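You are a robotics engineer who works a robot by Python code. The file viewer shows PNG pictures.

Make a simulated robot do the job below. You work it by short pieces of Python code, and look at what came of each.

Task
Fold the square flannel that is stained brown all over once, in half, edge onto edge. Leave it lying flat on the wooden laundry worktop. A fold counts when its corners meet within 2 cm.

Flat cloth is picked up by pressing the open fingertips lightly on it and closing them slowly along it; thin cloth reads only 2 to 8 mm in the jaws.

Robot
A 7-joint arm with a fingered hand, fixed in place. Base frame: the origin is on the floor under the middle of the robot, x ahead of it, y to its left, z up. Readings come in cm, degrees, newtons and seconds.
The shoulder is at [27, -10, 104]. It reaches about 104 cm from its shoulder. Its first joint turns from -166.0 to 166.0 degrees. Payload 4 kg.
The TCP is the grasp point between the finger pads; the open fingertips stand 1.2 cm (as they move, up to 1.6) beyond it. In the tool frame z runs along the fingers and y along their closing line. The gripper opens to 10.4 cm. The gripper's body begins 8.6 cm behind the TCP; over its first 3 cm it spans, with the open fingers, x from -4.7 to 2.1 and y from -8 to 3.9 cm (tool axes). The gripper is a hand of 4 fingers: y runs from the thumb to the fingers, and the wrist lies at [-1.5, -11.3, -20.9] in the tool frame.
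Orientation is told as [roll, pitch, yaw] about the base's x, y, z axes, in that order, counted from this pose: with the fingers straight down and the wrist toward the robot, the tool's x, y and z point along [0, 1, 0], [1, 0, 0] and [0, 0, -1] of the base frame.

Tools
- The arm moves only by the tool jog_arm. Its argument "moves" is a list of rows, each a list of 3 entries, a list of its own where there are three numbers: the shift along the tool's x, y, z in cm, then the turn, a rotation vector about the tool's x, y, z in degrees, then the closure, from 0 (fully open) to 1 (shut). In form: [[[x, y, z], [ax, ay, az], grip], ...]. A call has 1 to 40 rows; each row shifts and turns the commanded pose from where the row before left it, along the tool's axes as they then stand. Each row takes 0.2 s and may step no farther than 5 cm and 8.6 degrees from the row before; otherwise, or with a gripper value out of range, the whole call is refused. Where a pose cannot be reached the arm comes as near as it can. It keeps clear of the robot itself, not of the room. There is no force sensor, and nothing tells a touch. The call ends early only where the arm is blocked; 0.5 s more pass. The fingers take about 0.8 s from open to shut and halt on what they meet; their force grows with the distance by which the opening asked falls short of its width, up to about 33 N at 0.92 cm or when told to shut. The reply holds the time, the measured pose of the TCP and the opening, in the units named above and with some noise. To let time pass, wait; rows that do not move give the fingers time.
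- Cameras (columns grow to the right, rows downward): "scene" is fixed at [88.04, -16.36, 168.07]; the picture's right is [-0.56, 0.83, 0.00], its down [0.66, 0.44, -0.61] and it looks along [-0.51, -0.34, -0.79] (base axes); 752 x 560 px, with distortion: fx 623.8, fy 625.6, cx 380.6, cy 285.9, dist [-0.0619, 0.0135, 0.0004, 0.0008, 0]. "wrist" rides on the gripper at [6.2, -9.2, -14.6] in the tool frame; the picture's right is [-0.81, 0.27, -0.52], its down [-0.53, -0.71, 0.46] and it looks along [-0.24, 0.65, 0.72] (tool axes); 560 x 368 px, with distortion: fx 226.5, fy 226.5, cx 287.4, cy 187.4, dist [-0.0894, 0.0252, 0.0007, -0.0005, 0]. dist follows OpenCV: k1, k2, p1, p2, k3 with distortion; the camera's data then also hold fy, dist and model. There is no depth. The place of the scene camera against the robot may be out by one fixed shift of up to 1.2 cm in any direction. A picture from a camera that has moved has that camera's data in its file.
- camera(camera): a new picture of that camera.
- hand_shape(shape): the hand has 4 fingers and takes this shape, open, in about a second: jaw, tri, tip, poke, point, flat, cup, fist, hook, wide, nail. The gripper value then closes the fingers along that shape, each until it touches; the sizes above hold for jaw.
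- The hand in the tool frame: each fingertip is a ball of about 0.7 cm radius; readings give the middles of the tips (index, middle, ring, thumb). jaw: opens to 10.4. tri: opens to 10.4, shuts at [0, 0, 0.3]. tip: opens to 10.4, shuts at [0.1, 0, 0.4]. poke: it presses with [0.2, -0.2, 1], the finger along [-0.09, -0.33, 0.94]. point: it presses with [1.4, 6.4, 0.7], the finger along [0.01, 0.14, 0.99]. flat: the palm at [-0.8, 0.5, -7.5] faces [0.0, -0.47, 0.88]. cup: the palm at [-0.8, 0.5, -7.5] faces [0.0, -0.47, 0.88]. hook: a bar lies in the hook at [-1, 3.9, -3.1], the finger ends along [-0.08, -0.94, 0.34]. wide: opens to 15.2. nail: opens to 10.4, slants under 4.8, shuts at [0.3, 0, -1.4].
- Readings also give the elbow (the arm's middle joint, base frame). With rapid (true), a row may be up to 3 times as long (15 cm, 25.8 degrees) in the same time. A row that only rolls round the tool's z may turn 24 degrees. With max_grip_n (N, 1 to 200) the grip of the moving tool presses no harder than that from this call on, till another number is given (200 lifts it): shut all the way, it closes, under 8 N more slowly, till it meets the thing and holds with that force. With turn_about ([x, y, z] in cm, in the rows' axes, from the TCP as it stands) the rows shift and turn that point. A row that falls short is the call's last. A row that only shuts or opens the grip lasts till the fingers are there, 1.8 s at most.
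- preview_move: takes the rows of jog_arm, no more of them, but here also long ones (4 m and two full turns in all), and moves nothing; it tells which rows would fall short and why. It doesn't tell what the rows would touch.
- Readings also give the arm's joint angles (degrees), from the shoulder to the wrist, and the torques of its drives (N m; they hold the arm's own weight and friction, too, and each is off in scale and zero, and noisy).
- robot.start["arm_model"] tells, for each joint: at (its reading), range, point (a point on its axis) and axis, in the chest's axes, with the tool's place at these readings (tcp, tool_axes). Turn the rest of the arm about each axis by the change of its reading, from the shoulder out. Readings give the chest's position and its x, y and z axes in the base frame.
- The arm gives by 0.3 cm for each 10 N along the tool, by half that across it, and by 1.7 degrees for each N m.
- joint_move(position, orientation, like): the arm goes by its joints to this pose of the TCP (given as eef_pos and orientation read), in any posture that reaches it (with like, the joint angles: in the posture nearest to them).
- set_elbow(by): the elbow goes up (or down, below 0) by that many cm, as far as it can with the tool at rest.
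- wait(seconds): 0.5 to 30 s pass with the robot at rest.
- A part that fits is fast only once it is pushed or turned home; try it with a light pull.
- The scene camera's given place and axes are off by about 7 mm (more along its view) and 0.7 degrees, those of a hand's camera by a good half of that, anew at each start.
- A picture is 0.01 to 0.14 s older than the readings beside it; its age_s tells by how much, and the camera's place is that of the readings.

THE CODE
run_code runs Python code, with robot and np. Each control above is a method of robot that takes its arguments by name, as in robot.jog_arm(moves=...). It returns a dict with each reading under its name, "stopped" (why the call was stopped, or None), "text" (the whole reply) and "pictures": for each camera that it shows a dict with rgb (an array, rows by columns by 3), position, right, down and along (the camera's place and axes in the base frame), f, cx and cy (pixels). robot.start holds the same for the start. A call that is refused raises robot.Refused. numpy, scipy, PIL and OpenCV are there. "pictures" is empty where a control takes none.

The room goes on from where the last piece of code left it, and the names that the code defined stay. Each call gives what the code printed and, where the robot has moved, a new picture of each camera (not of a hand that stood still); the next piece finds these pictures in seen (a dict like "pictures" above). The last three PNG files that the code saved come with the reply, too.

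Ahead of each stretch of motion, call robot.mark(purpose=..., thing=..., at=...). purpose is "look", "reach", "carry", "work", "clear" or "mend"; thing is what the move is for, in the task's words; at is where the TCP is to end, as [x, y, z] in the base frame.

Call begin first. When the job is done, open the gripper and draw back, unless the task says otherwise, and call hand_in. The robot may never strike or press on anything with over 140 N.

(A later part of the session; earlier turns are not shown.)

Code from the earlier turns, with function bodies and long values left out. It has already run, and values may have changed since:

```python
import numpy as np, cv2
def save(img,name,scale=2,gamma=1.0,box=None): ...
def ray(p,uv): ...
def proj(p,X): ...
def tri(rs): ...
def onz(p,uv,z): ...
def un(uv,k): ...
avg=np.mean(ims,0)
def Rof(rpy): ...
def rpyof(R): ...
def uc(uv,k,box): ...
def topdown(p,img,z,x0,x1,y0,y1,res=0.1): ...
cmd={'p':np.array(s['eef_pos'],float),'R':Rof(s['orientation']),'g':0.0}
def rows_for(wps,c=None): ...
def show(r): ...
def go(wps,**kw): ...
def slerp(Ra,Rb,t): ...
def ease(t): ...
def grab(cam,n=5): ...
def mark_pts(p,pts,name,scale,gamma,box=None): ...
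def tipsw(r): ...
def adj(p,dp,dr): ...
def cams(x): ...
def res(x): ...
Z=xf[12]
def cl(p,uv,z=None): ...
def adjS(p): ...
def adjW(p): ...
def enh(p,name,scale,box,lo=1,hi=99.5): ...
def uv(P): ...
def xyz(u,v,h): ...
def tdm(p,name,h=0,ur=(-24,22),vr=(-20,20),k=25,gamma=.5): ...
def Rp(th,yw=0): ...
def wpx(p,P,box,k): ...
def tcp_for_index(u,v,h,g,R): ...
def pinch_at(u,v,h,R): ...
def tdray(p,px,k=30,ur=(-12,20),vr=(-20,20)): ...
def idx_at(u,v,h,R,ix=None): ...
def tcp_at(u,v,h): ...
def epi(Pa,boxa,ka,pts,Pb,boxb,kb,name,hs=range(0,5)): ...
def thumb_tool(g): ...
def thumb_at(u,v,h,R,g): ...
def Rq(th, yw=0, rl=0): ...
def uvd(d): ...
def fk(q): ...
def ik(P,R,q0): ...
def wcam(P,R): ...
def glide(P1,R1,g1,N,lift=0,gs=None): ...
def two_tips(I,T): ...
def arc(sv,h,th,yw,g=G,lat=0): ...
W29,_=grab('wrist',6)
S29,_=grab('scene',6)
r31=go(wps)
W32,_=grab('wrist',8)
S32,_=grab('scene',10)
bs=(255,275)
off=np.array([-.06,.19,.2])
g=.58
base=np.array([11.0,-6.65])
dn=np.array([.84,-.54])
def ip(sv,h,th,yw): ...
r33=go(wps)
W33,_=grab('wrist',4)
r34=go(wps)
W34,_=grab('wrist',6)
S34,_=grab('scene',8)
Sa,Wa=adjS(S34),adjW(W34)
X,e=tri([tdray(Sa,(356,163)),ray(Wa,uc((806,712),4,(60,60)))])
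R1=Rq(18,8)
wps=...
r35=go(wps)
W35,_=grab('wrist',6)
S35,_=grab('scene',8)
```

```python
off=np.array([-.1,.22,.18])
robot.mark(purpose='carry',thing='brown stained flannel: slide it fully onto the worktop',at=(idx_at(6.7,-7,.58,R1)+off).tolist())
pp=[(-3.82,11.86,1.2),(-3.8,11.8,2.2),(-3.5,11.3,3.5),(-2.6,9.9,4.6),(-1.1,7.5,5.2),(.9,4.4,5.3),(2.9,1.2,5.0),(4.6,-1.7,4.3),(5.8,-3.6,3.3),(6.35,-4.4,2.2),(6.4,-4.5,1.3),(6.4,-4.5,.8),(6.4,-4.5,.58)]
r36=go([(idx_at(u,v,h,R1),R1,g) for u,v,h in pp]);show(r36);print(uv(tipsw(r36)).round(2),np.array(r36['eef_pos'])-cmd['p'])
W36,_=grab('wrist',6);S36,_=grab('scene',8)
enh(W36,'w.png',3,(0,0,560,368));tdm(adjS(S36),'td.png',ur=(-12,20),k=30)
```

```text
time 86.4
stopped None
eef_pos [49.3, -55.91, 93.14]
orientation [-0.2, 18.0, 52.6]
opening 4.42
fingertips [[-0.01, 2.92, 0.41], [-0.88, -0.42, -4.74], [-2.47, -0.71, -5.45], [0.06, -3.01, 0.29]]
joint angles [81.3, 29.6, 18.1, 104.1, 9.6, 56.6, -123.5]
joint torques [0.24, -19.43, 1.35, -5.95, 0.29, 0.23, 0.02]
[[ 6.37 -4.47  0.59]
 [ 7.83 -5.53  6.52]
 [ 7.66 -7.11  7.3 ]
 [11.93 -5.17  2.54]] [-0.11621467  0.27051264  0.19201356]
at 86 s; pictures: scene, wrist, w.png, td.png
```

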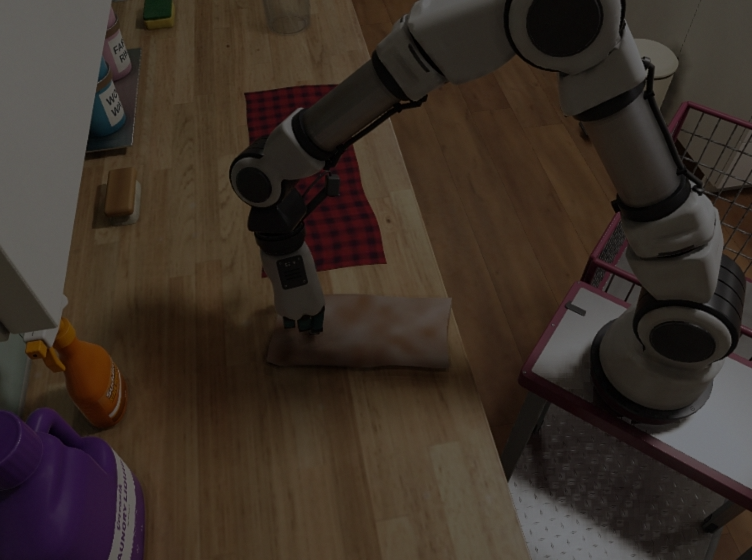

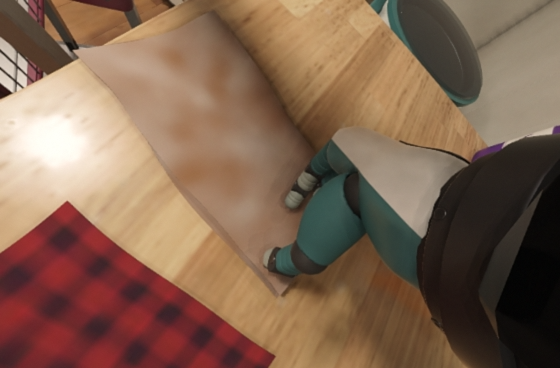

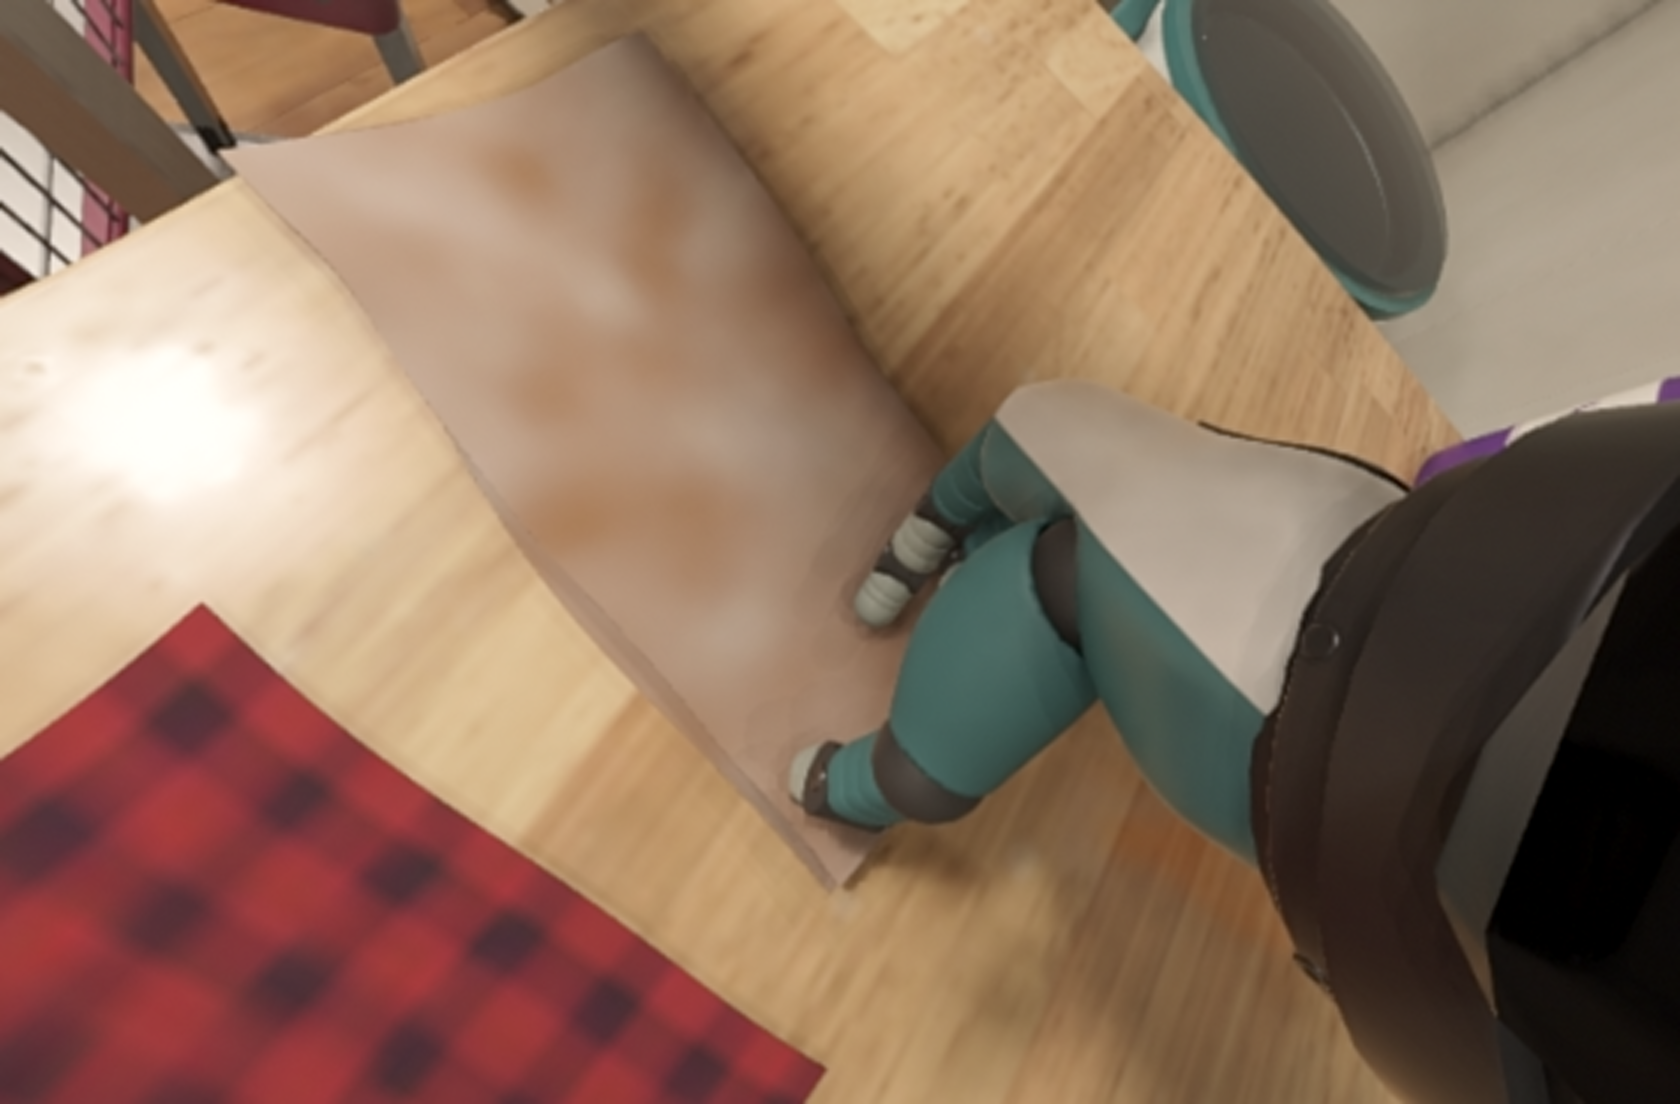

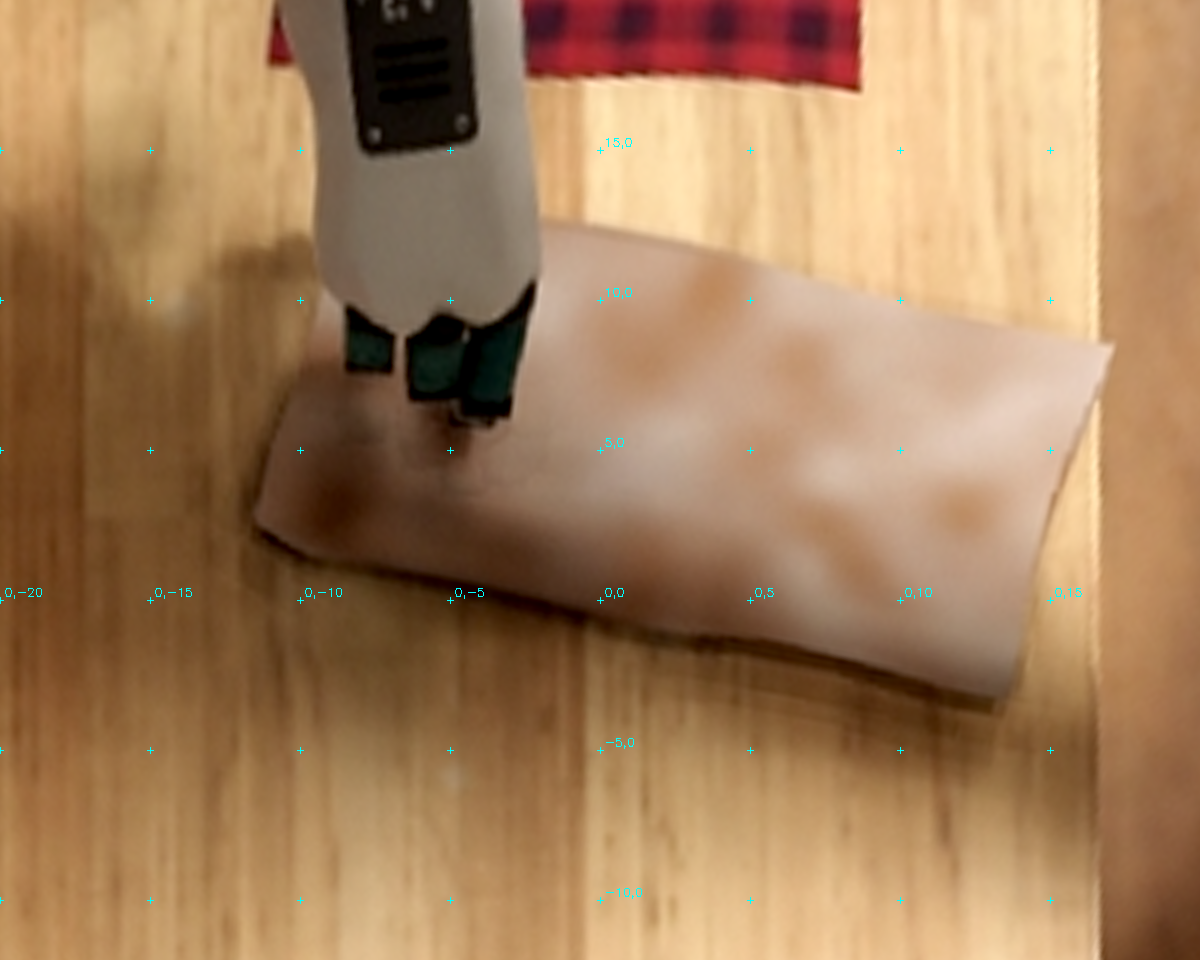

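```python
pp=[(6.4,-4.5,.43),(6.4,-4.55,.41),(6.42,-4.8,.41),(6.45,-5.25,.41),(6.5,-5.8,.41),(6.55,-6.35,.41),(6.58,-6.8,.41),(6.6,-7.0,.41)]
r37=go([(idx_at(u,v,h,R1),R1,g) for u,v,h in pp]);show(r37);print(uv(tipsw(r37)).round(2),np.array(r37['eef_pos'])-cmd['p'])
W37,_=grab('wrist',6);S37,_=grab('scene',8)
enh(W37,'w.png',3,(0,0,560,368));tdm(adjS(S37),'td.png',ur=(-12,20),k=30)
```

```text
time 88.5
stopped None
eef_pos [50.94, -57.87, 93.17]
orientation [-0.1, 17.8, 52.8]
opening 4.27
fingertips [[-0.01, 2.92, 0.41], [-0.88, -0.42, -4.74], [-2.47, -0.71, -5.45], [0.06, -3.01, 0.29]]
joint angles [80.0, 32.3, 17.9, 99.3, 9.0, 58.6, -122.2]
joint torques [-0.4, -18.2, 0.86, -5.82, 0.09, -0.39, -0.04]
[[ 6.58 -7.01  0.63]
 [ 8.05 -8.08  6.56]
 [ 7.89 -9.67  7.32]
 [12.15 -7.72  2.56]] [-0.09374535  0.22717497  0.39201356]
at 88 s; pictures: scene, wrist, w.png, td.png
```

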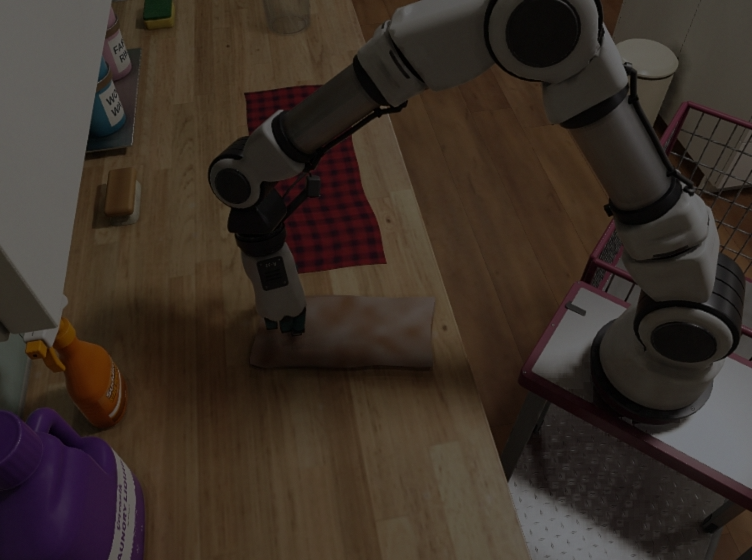

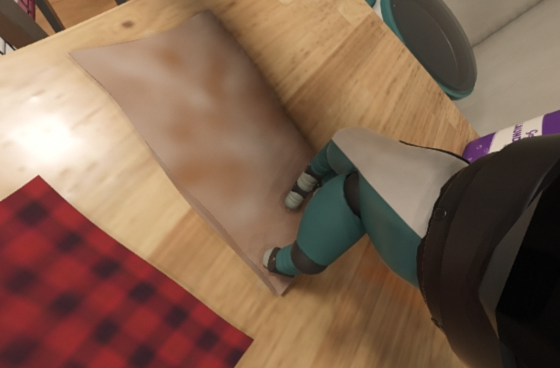

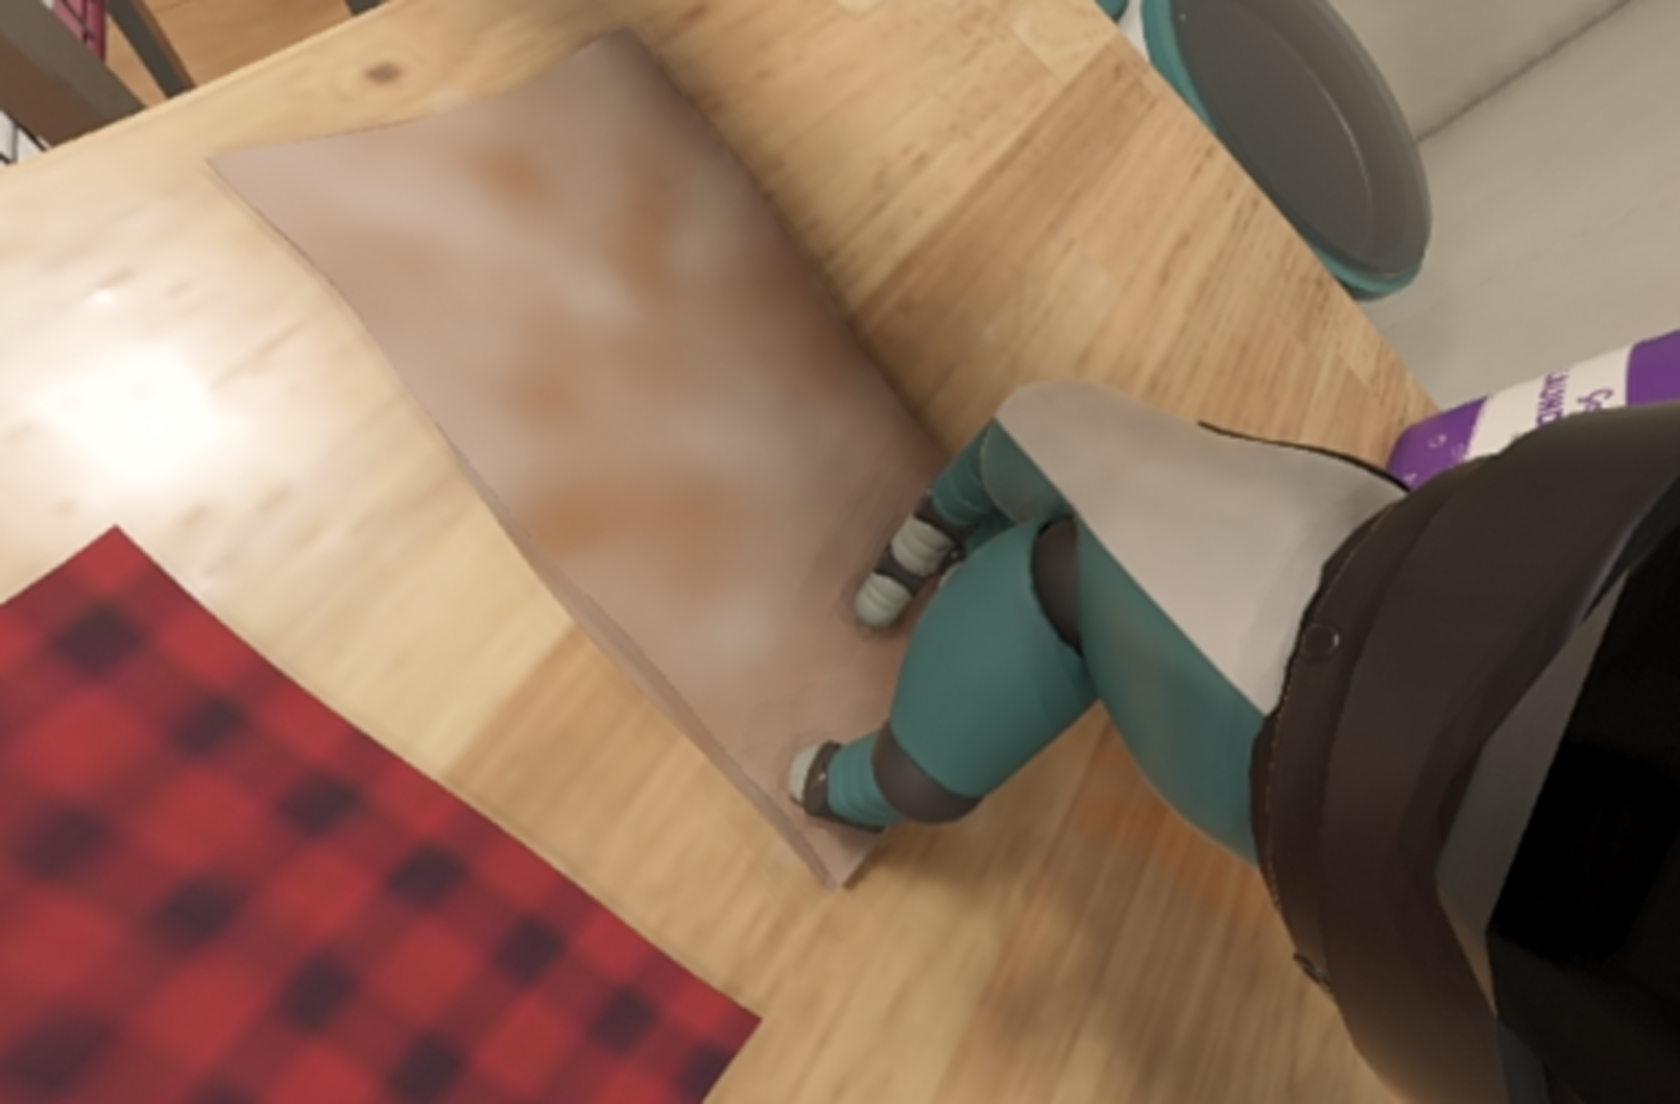

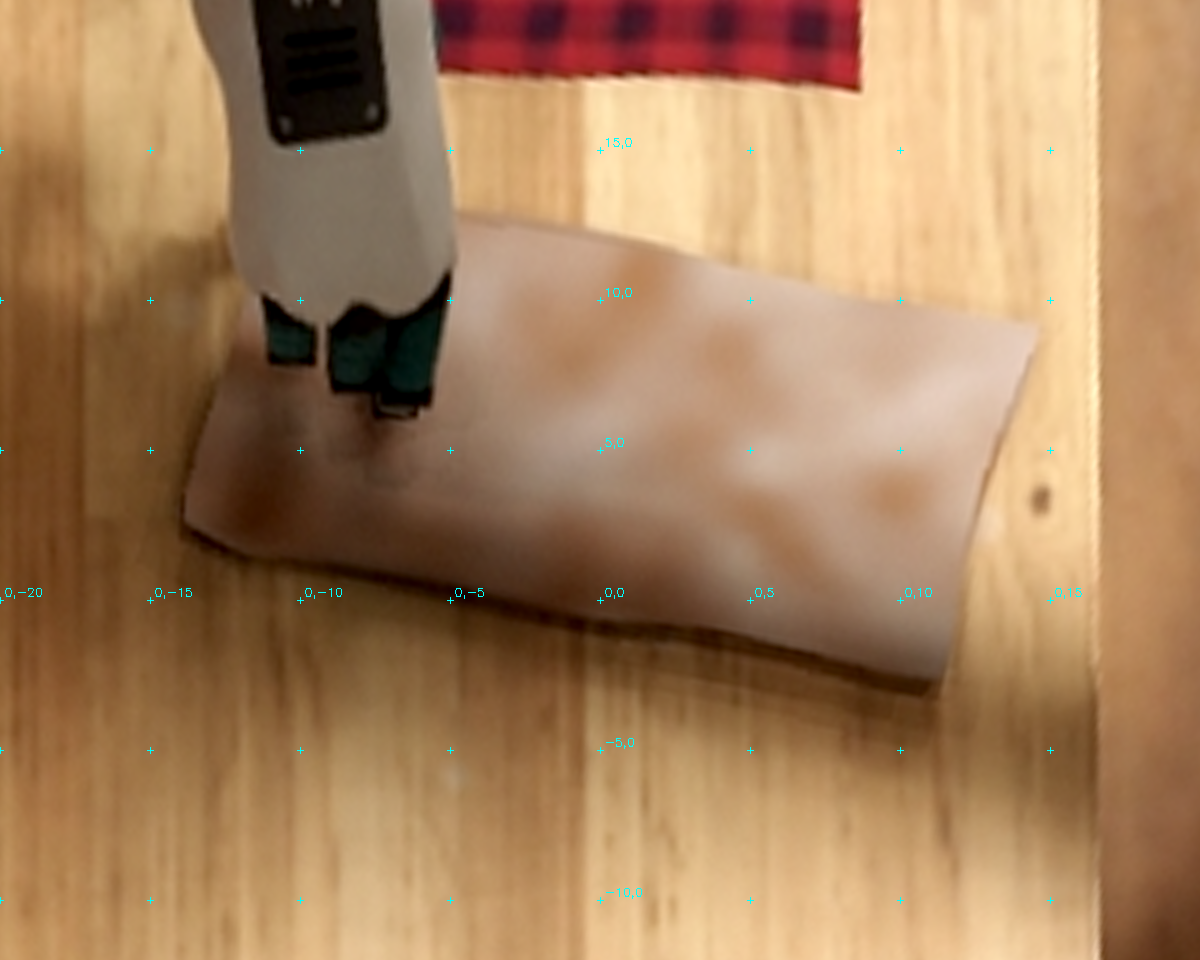

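```python
Pend=tcp_at(16,-1,17);robot.mark(purpose='clear',thing='brown stained flannel',at=(Pend+off).tolist())
p0=cmd['p'].copy();Rend=Rq(5,0)
wps=[(p0+[0,0,.6],R1,g),(p0+[0,0,1.7],R1,g)]
for a,b,gg in [(.02,.22,g),(.09,.36,.5),(.22,.52,.4),(.4,.67,.3),(.6,.8,.2),(.79,.91,.1),(.93,.97,0),(1,1,0)]:
    wps.append((p0+(Pend-p0)*[a,a,b],slerp(R1,Rend,a),gg))
r38=go(wps);show(r38)
W38,_=grab('wrist',8);S38,_=grab('scene',12)
enh(W38,'w.png',5,(130,60,400,290));enh(S38,'s.png',7,(240,275,450,385));tdm(adjS(S38),'td.png',ur=(-12,20),k=30)
```

```text
time 90.9
stopped None
eef_pos [41.64, -58.1, 108.22]
orientation [-0.1, 5.3, 44.5]
opening 9.36
fingertips [[0.03, 5.52, 0.3], [-0.88, -0.42, -4.74], [-2.47, -0.71, -5.45], [0.0, -6.03, 0.17]]
joint angles [93.3, 23.4, 16.8, 90.6, 20.3, 84.6, -126.7]
joint torques [-0.69, -18.31, 0.89, -7.64, 0.37, 0.48, 0.11]
at 93 s; pictures: scene, wrist, w.png, s.png, td.png
```

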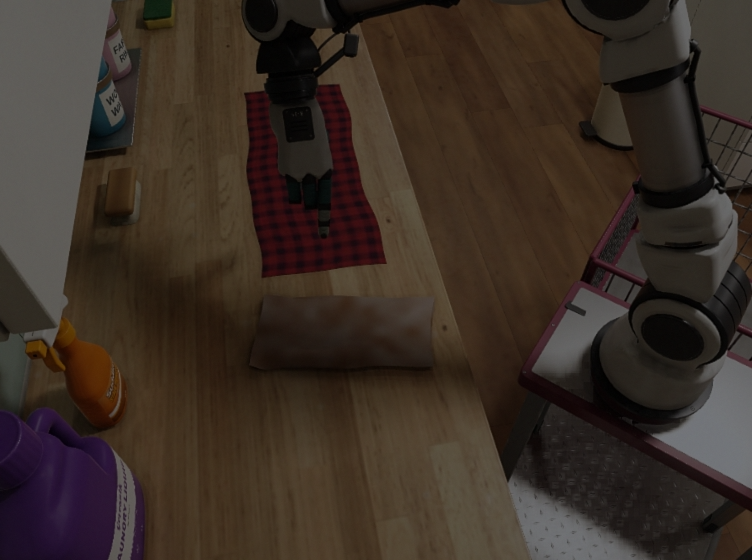

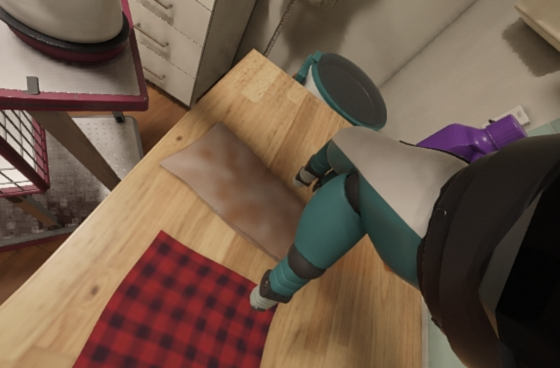

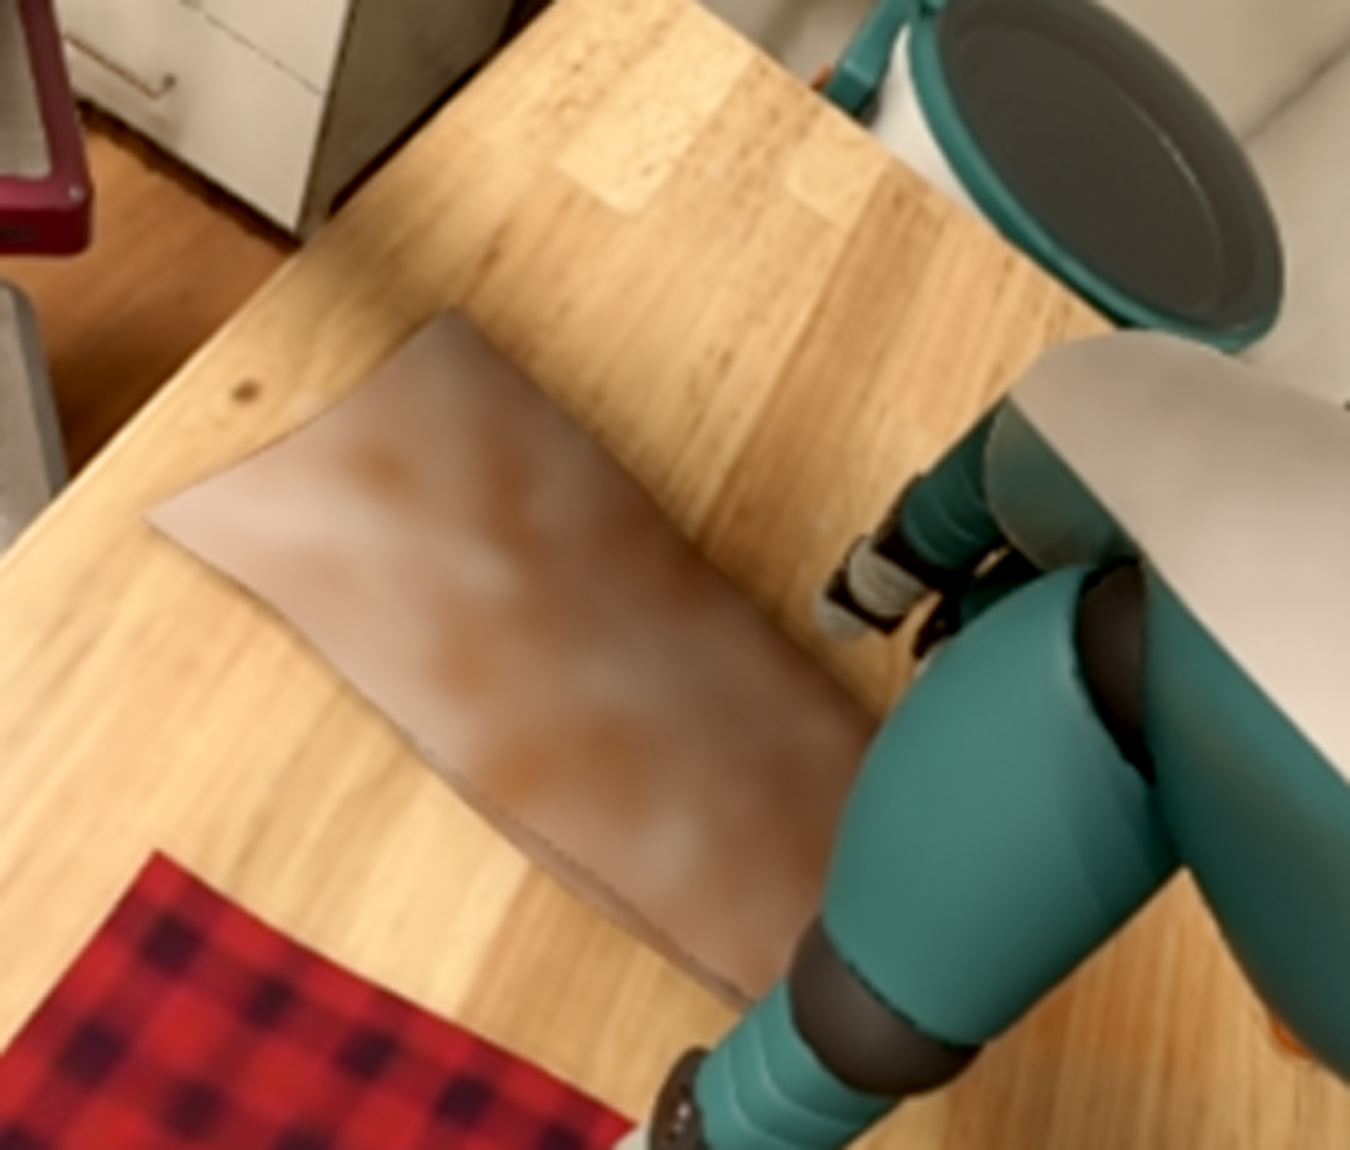

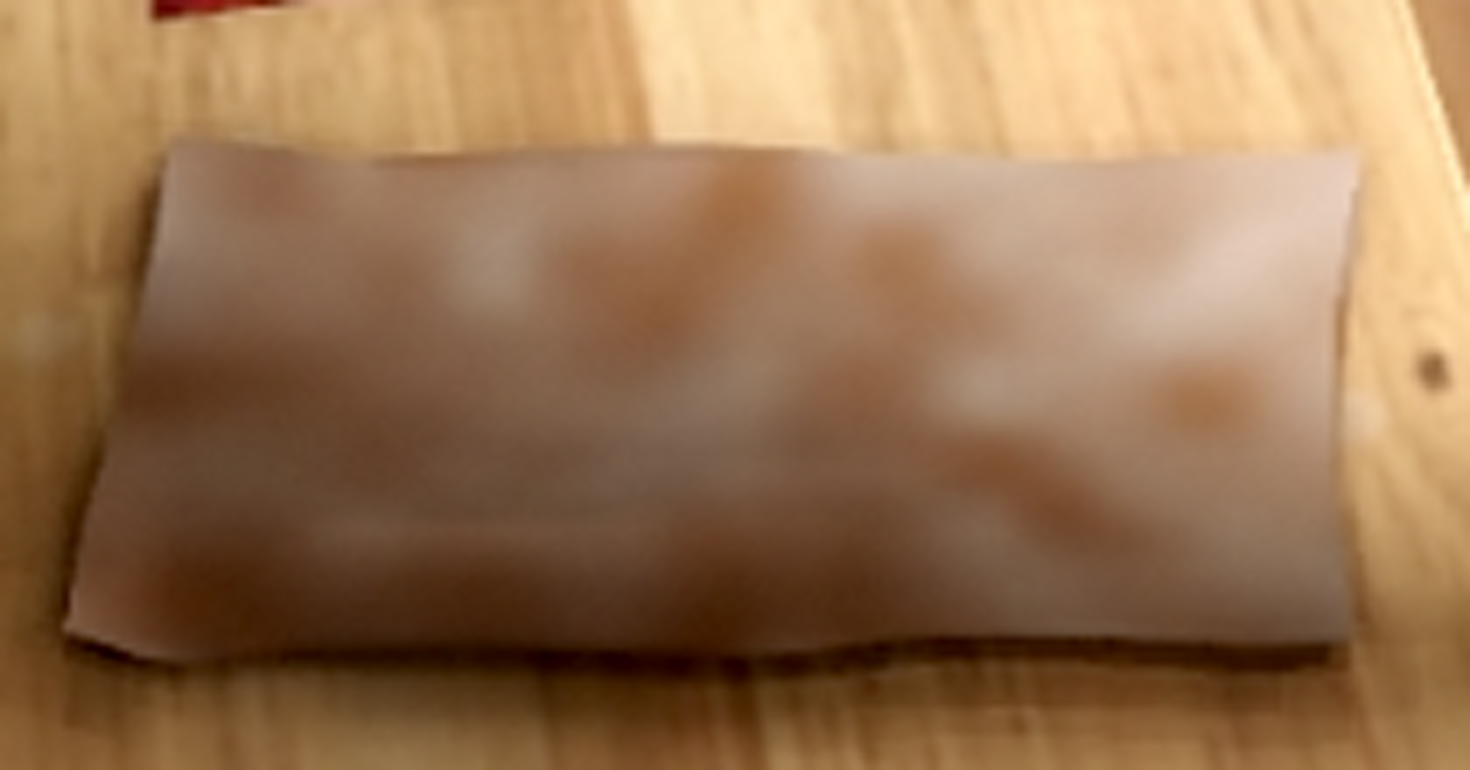

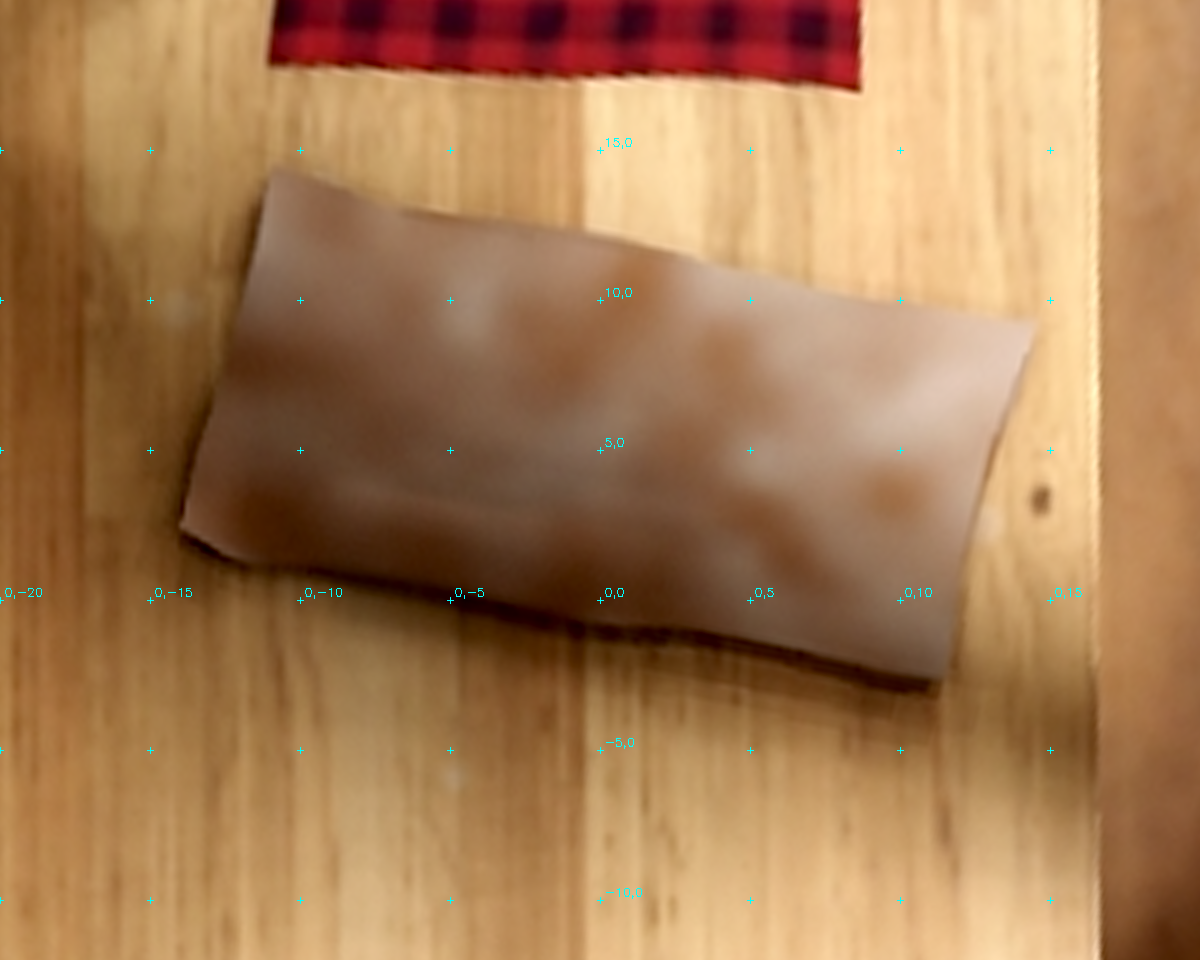

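```python
Sa=adjS(S38);bs=(240,275)
for n,a,W,w in [('C',(1360,152),W38,uc((143,517),5,(130,60))),('foldR',(1349,640),W38,uc((449,308),5,(130,60))),('C37',(1360,152),W37,un((205,160),3)),('D',(174,140),W37,un((843,886),3))]:
    X,e=tri([ray(Sa,uc(a,7,bs)),ray(adjW(W),w)]);print(n,uv(X).round(2),np.round(e,2))
print('A',uv(onz(adjW(W37),un((833,892),3),Z+.1)).round(2))
print('pressed: C',uv(onz(adjW(W35),un((439,861),3),Z+.25)).round(2),'B',uv(onz(adjW(W35),un((467,836),3),Z+.05)).round(2))
print('foldL',[uv(onz(Sa,uc((66,628),7,bs),Z+h)).round(1) for h in (1,2)])
enh(W37,'a.png',14,(50,30,130,90));enh(W37,'b.png',14,(240,250,320,310))
enh(W38,'c.png',16,(145,135,215,190))
```

```text
C [ 8.97 14.33  0.25] [0.15 0.15]
foldR [-3.3  11.17  1.18] [0.01 0.01]
C37 [ 8.91 14.36  0.18] [0.17 0.17]
D [ 13.51 -10.68   1.01] [0.1 0.1]
A [ 13.71 -10.84   0.1 ]
pressed: C [ 7.91 16.89  0.25] B [ 7.19 16.76  0.05]
foldL [array([  1.8, -13.8,   1. ]), array([  1.2, -13.7,   2. ])]
at 93 s; pictures: a.png, b.png, c.png
```

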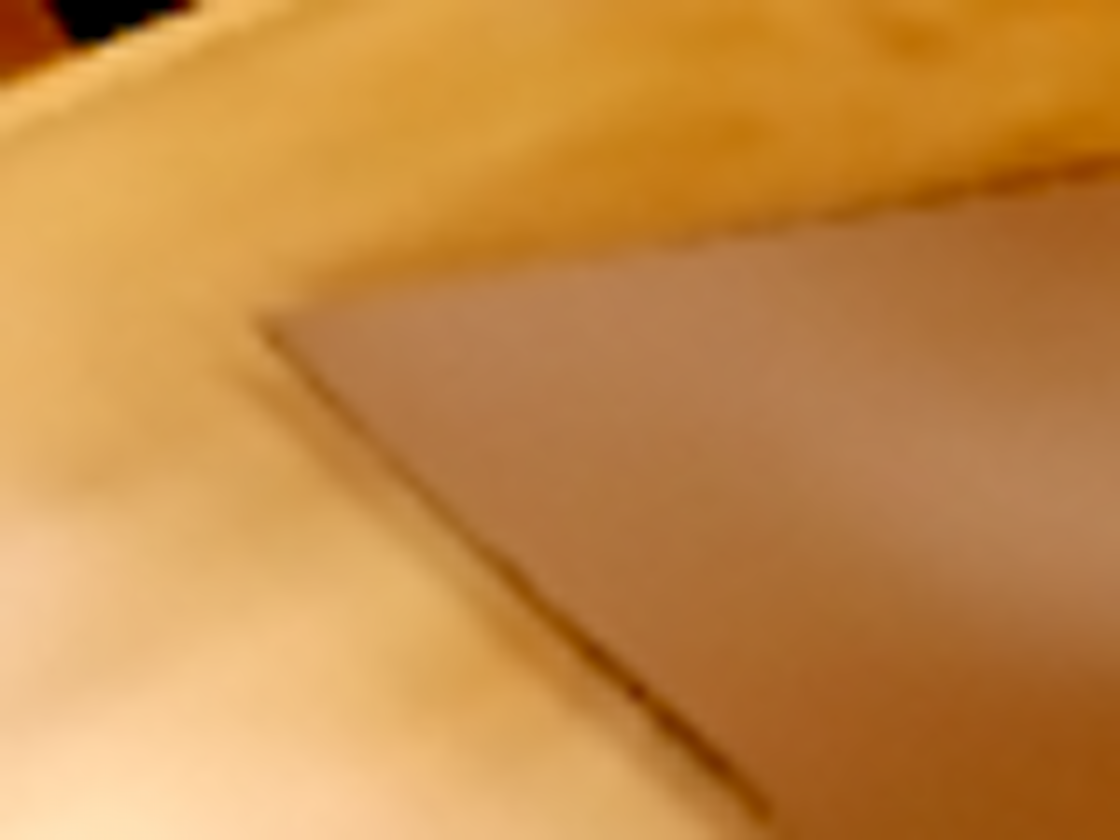

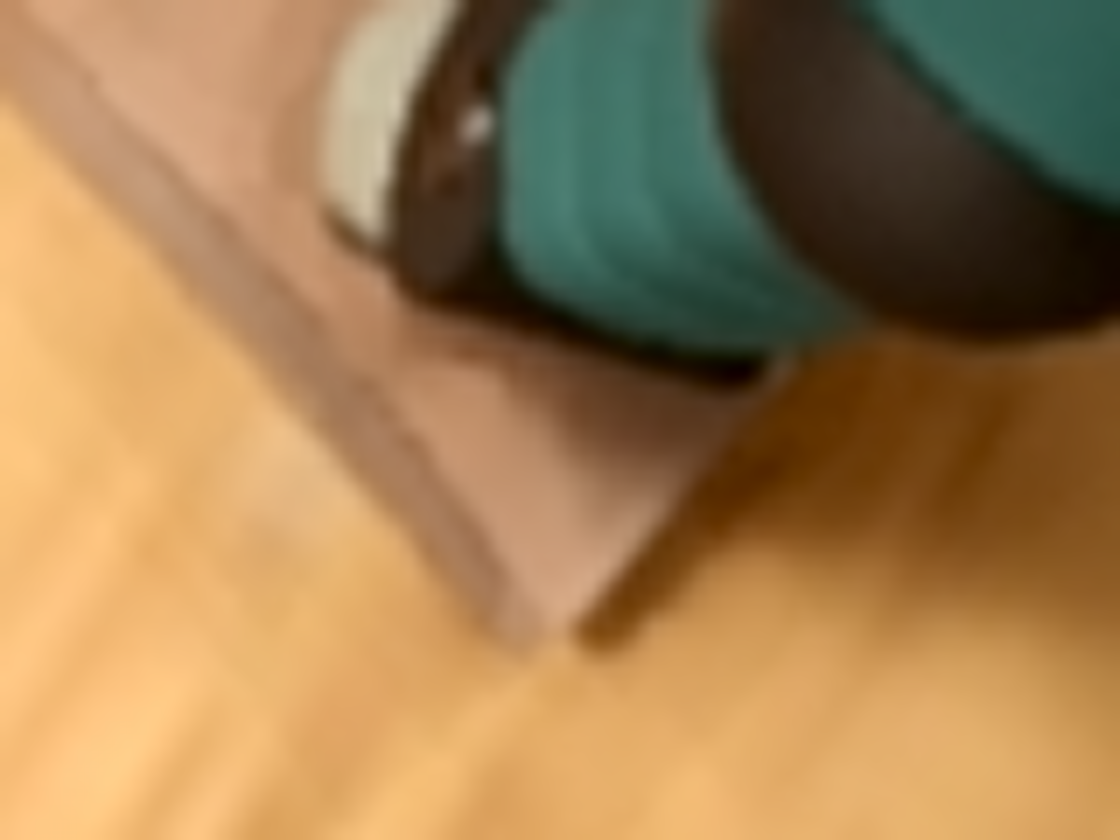

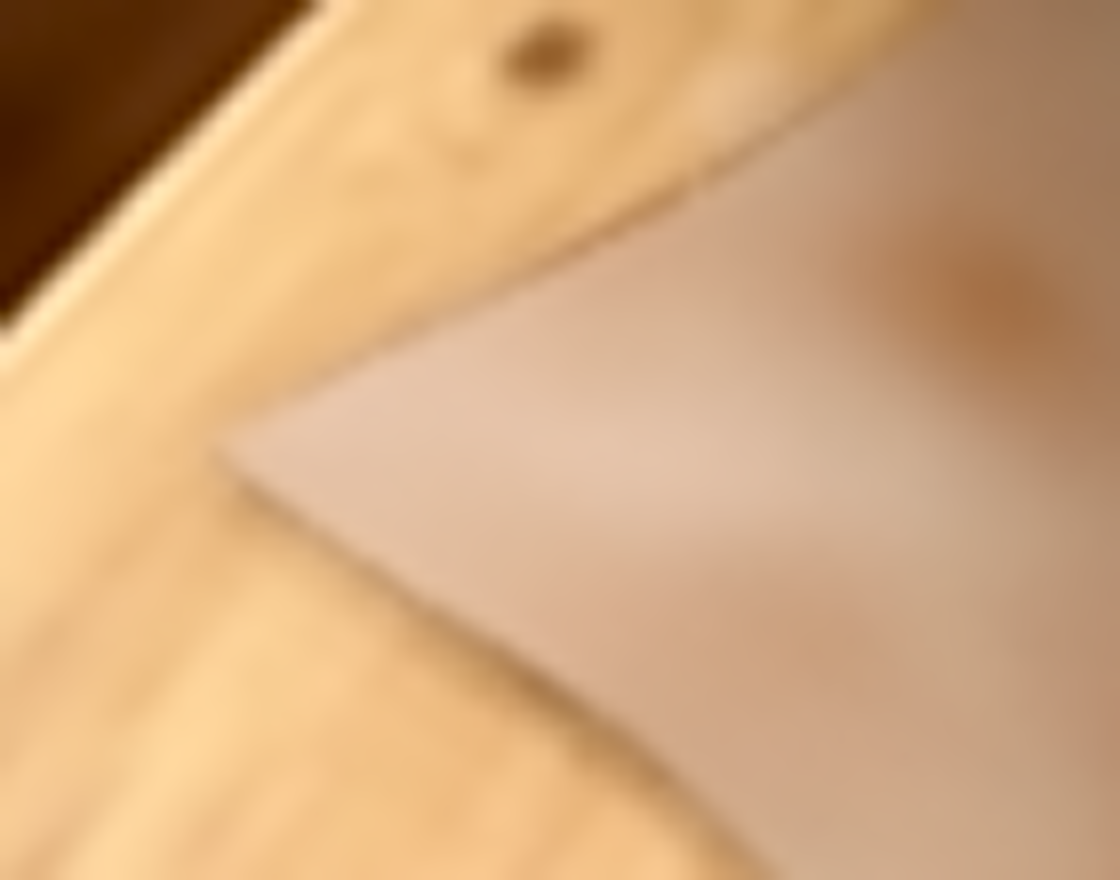

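```python
X,e=tri([tdray(adjS(S29),(262,530)),ray(adjW(W29),uc((1112,597),4,(60,100)))]);print(uv(X).round(2),np.round(e,2))
enh(W29,'a.png',12,(290,220,370,290));enh(S38,'b.png',14,(240,335,310,385))
d=np.abs(S38['rgb']-avg).mean(-1)
save(np.dstack([np.clip(d*10,0,255)]*3),'d.png',1.5,1)
```

```text
[  1.5  -11.     1.29] [0.15 0.15]
at 93 s; pictures: a.png, b.png, d.png
```

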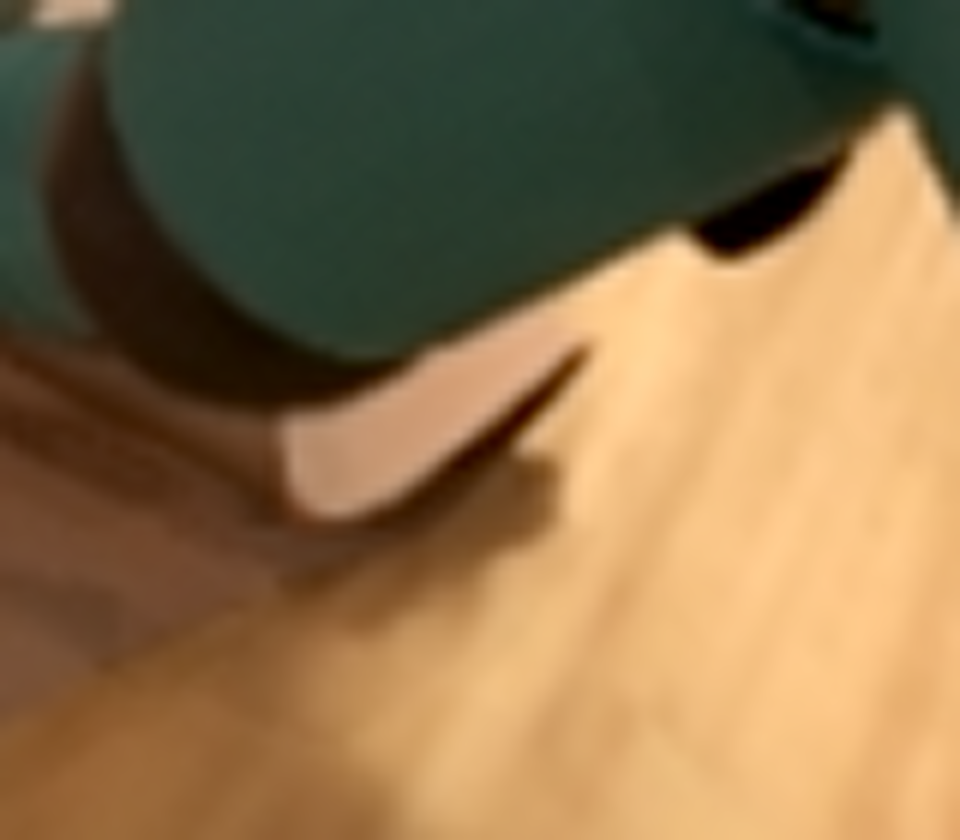

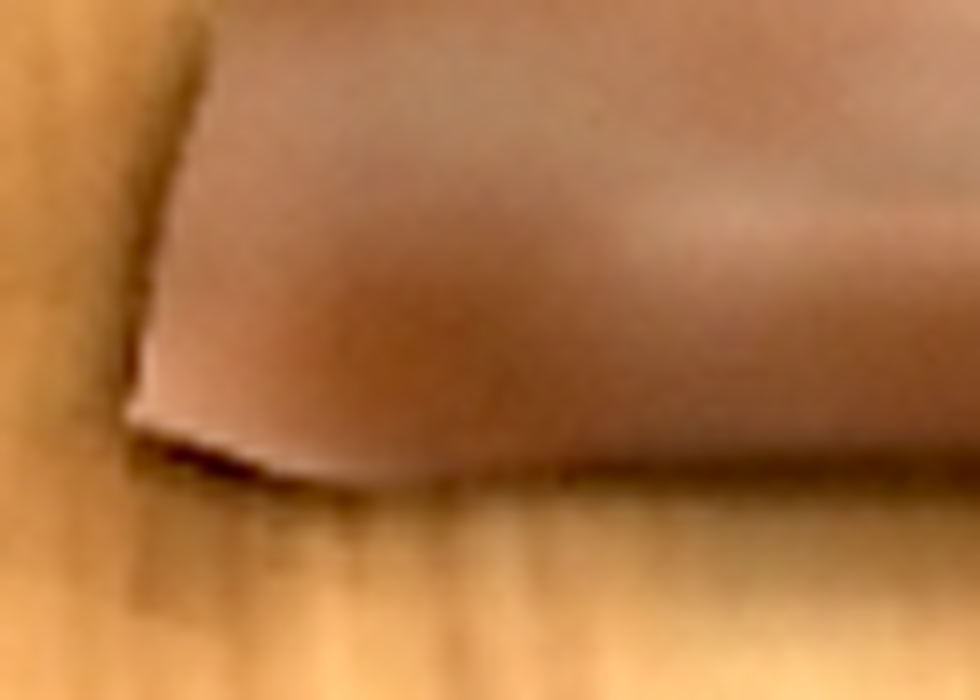

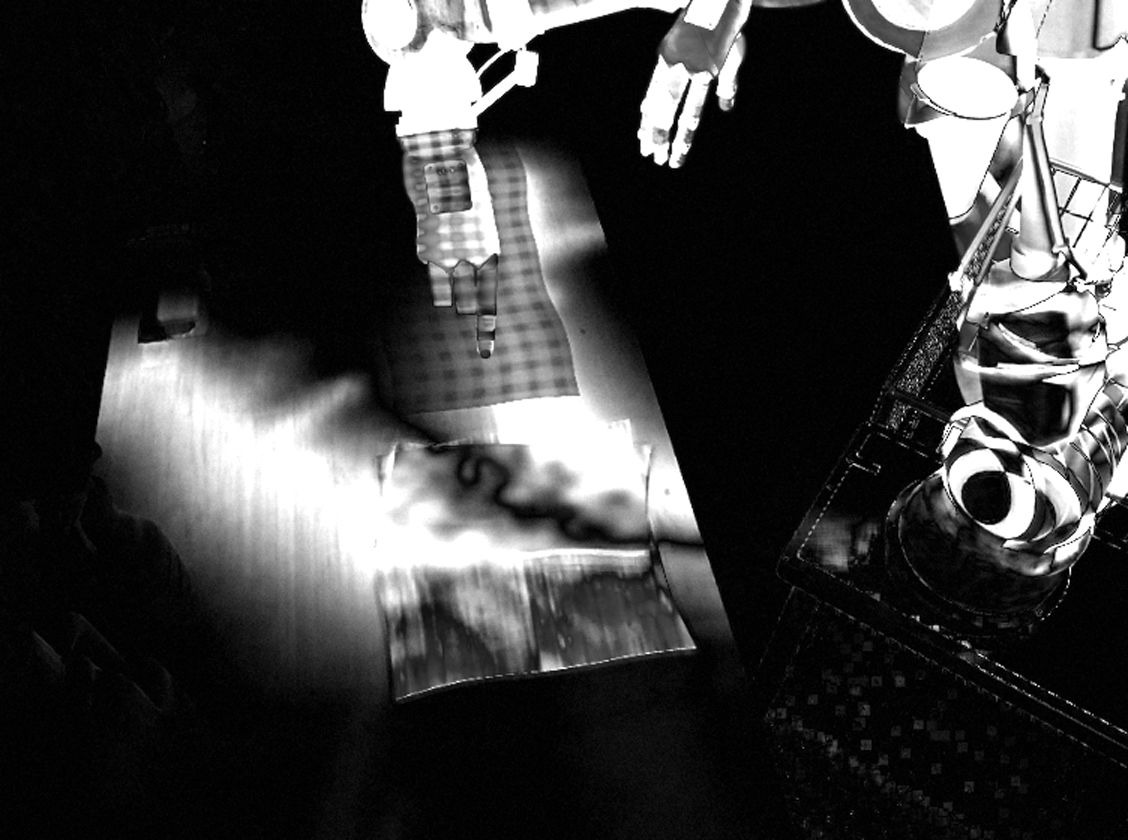

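Request:
hand_in()

```text
Handed in.
```

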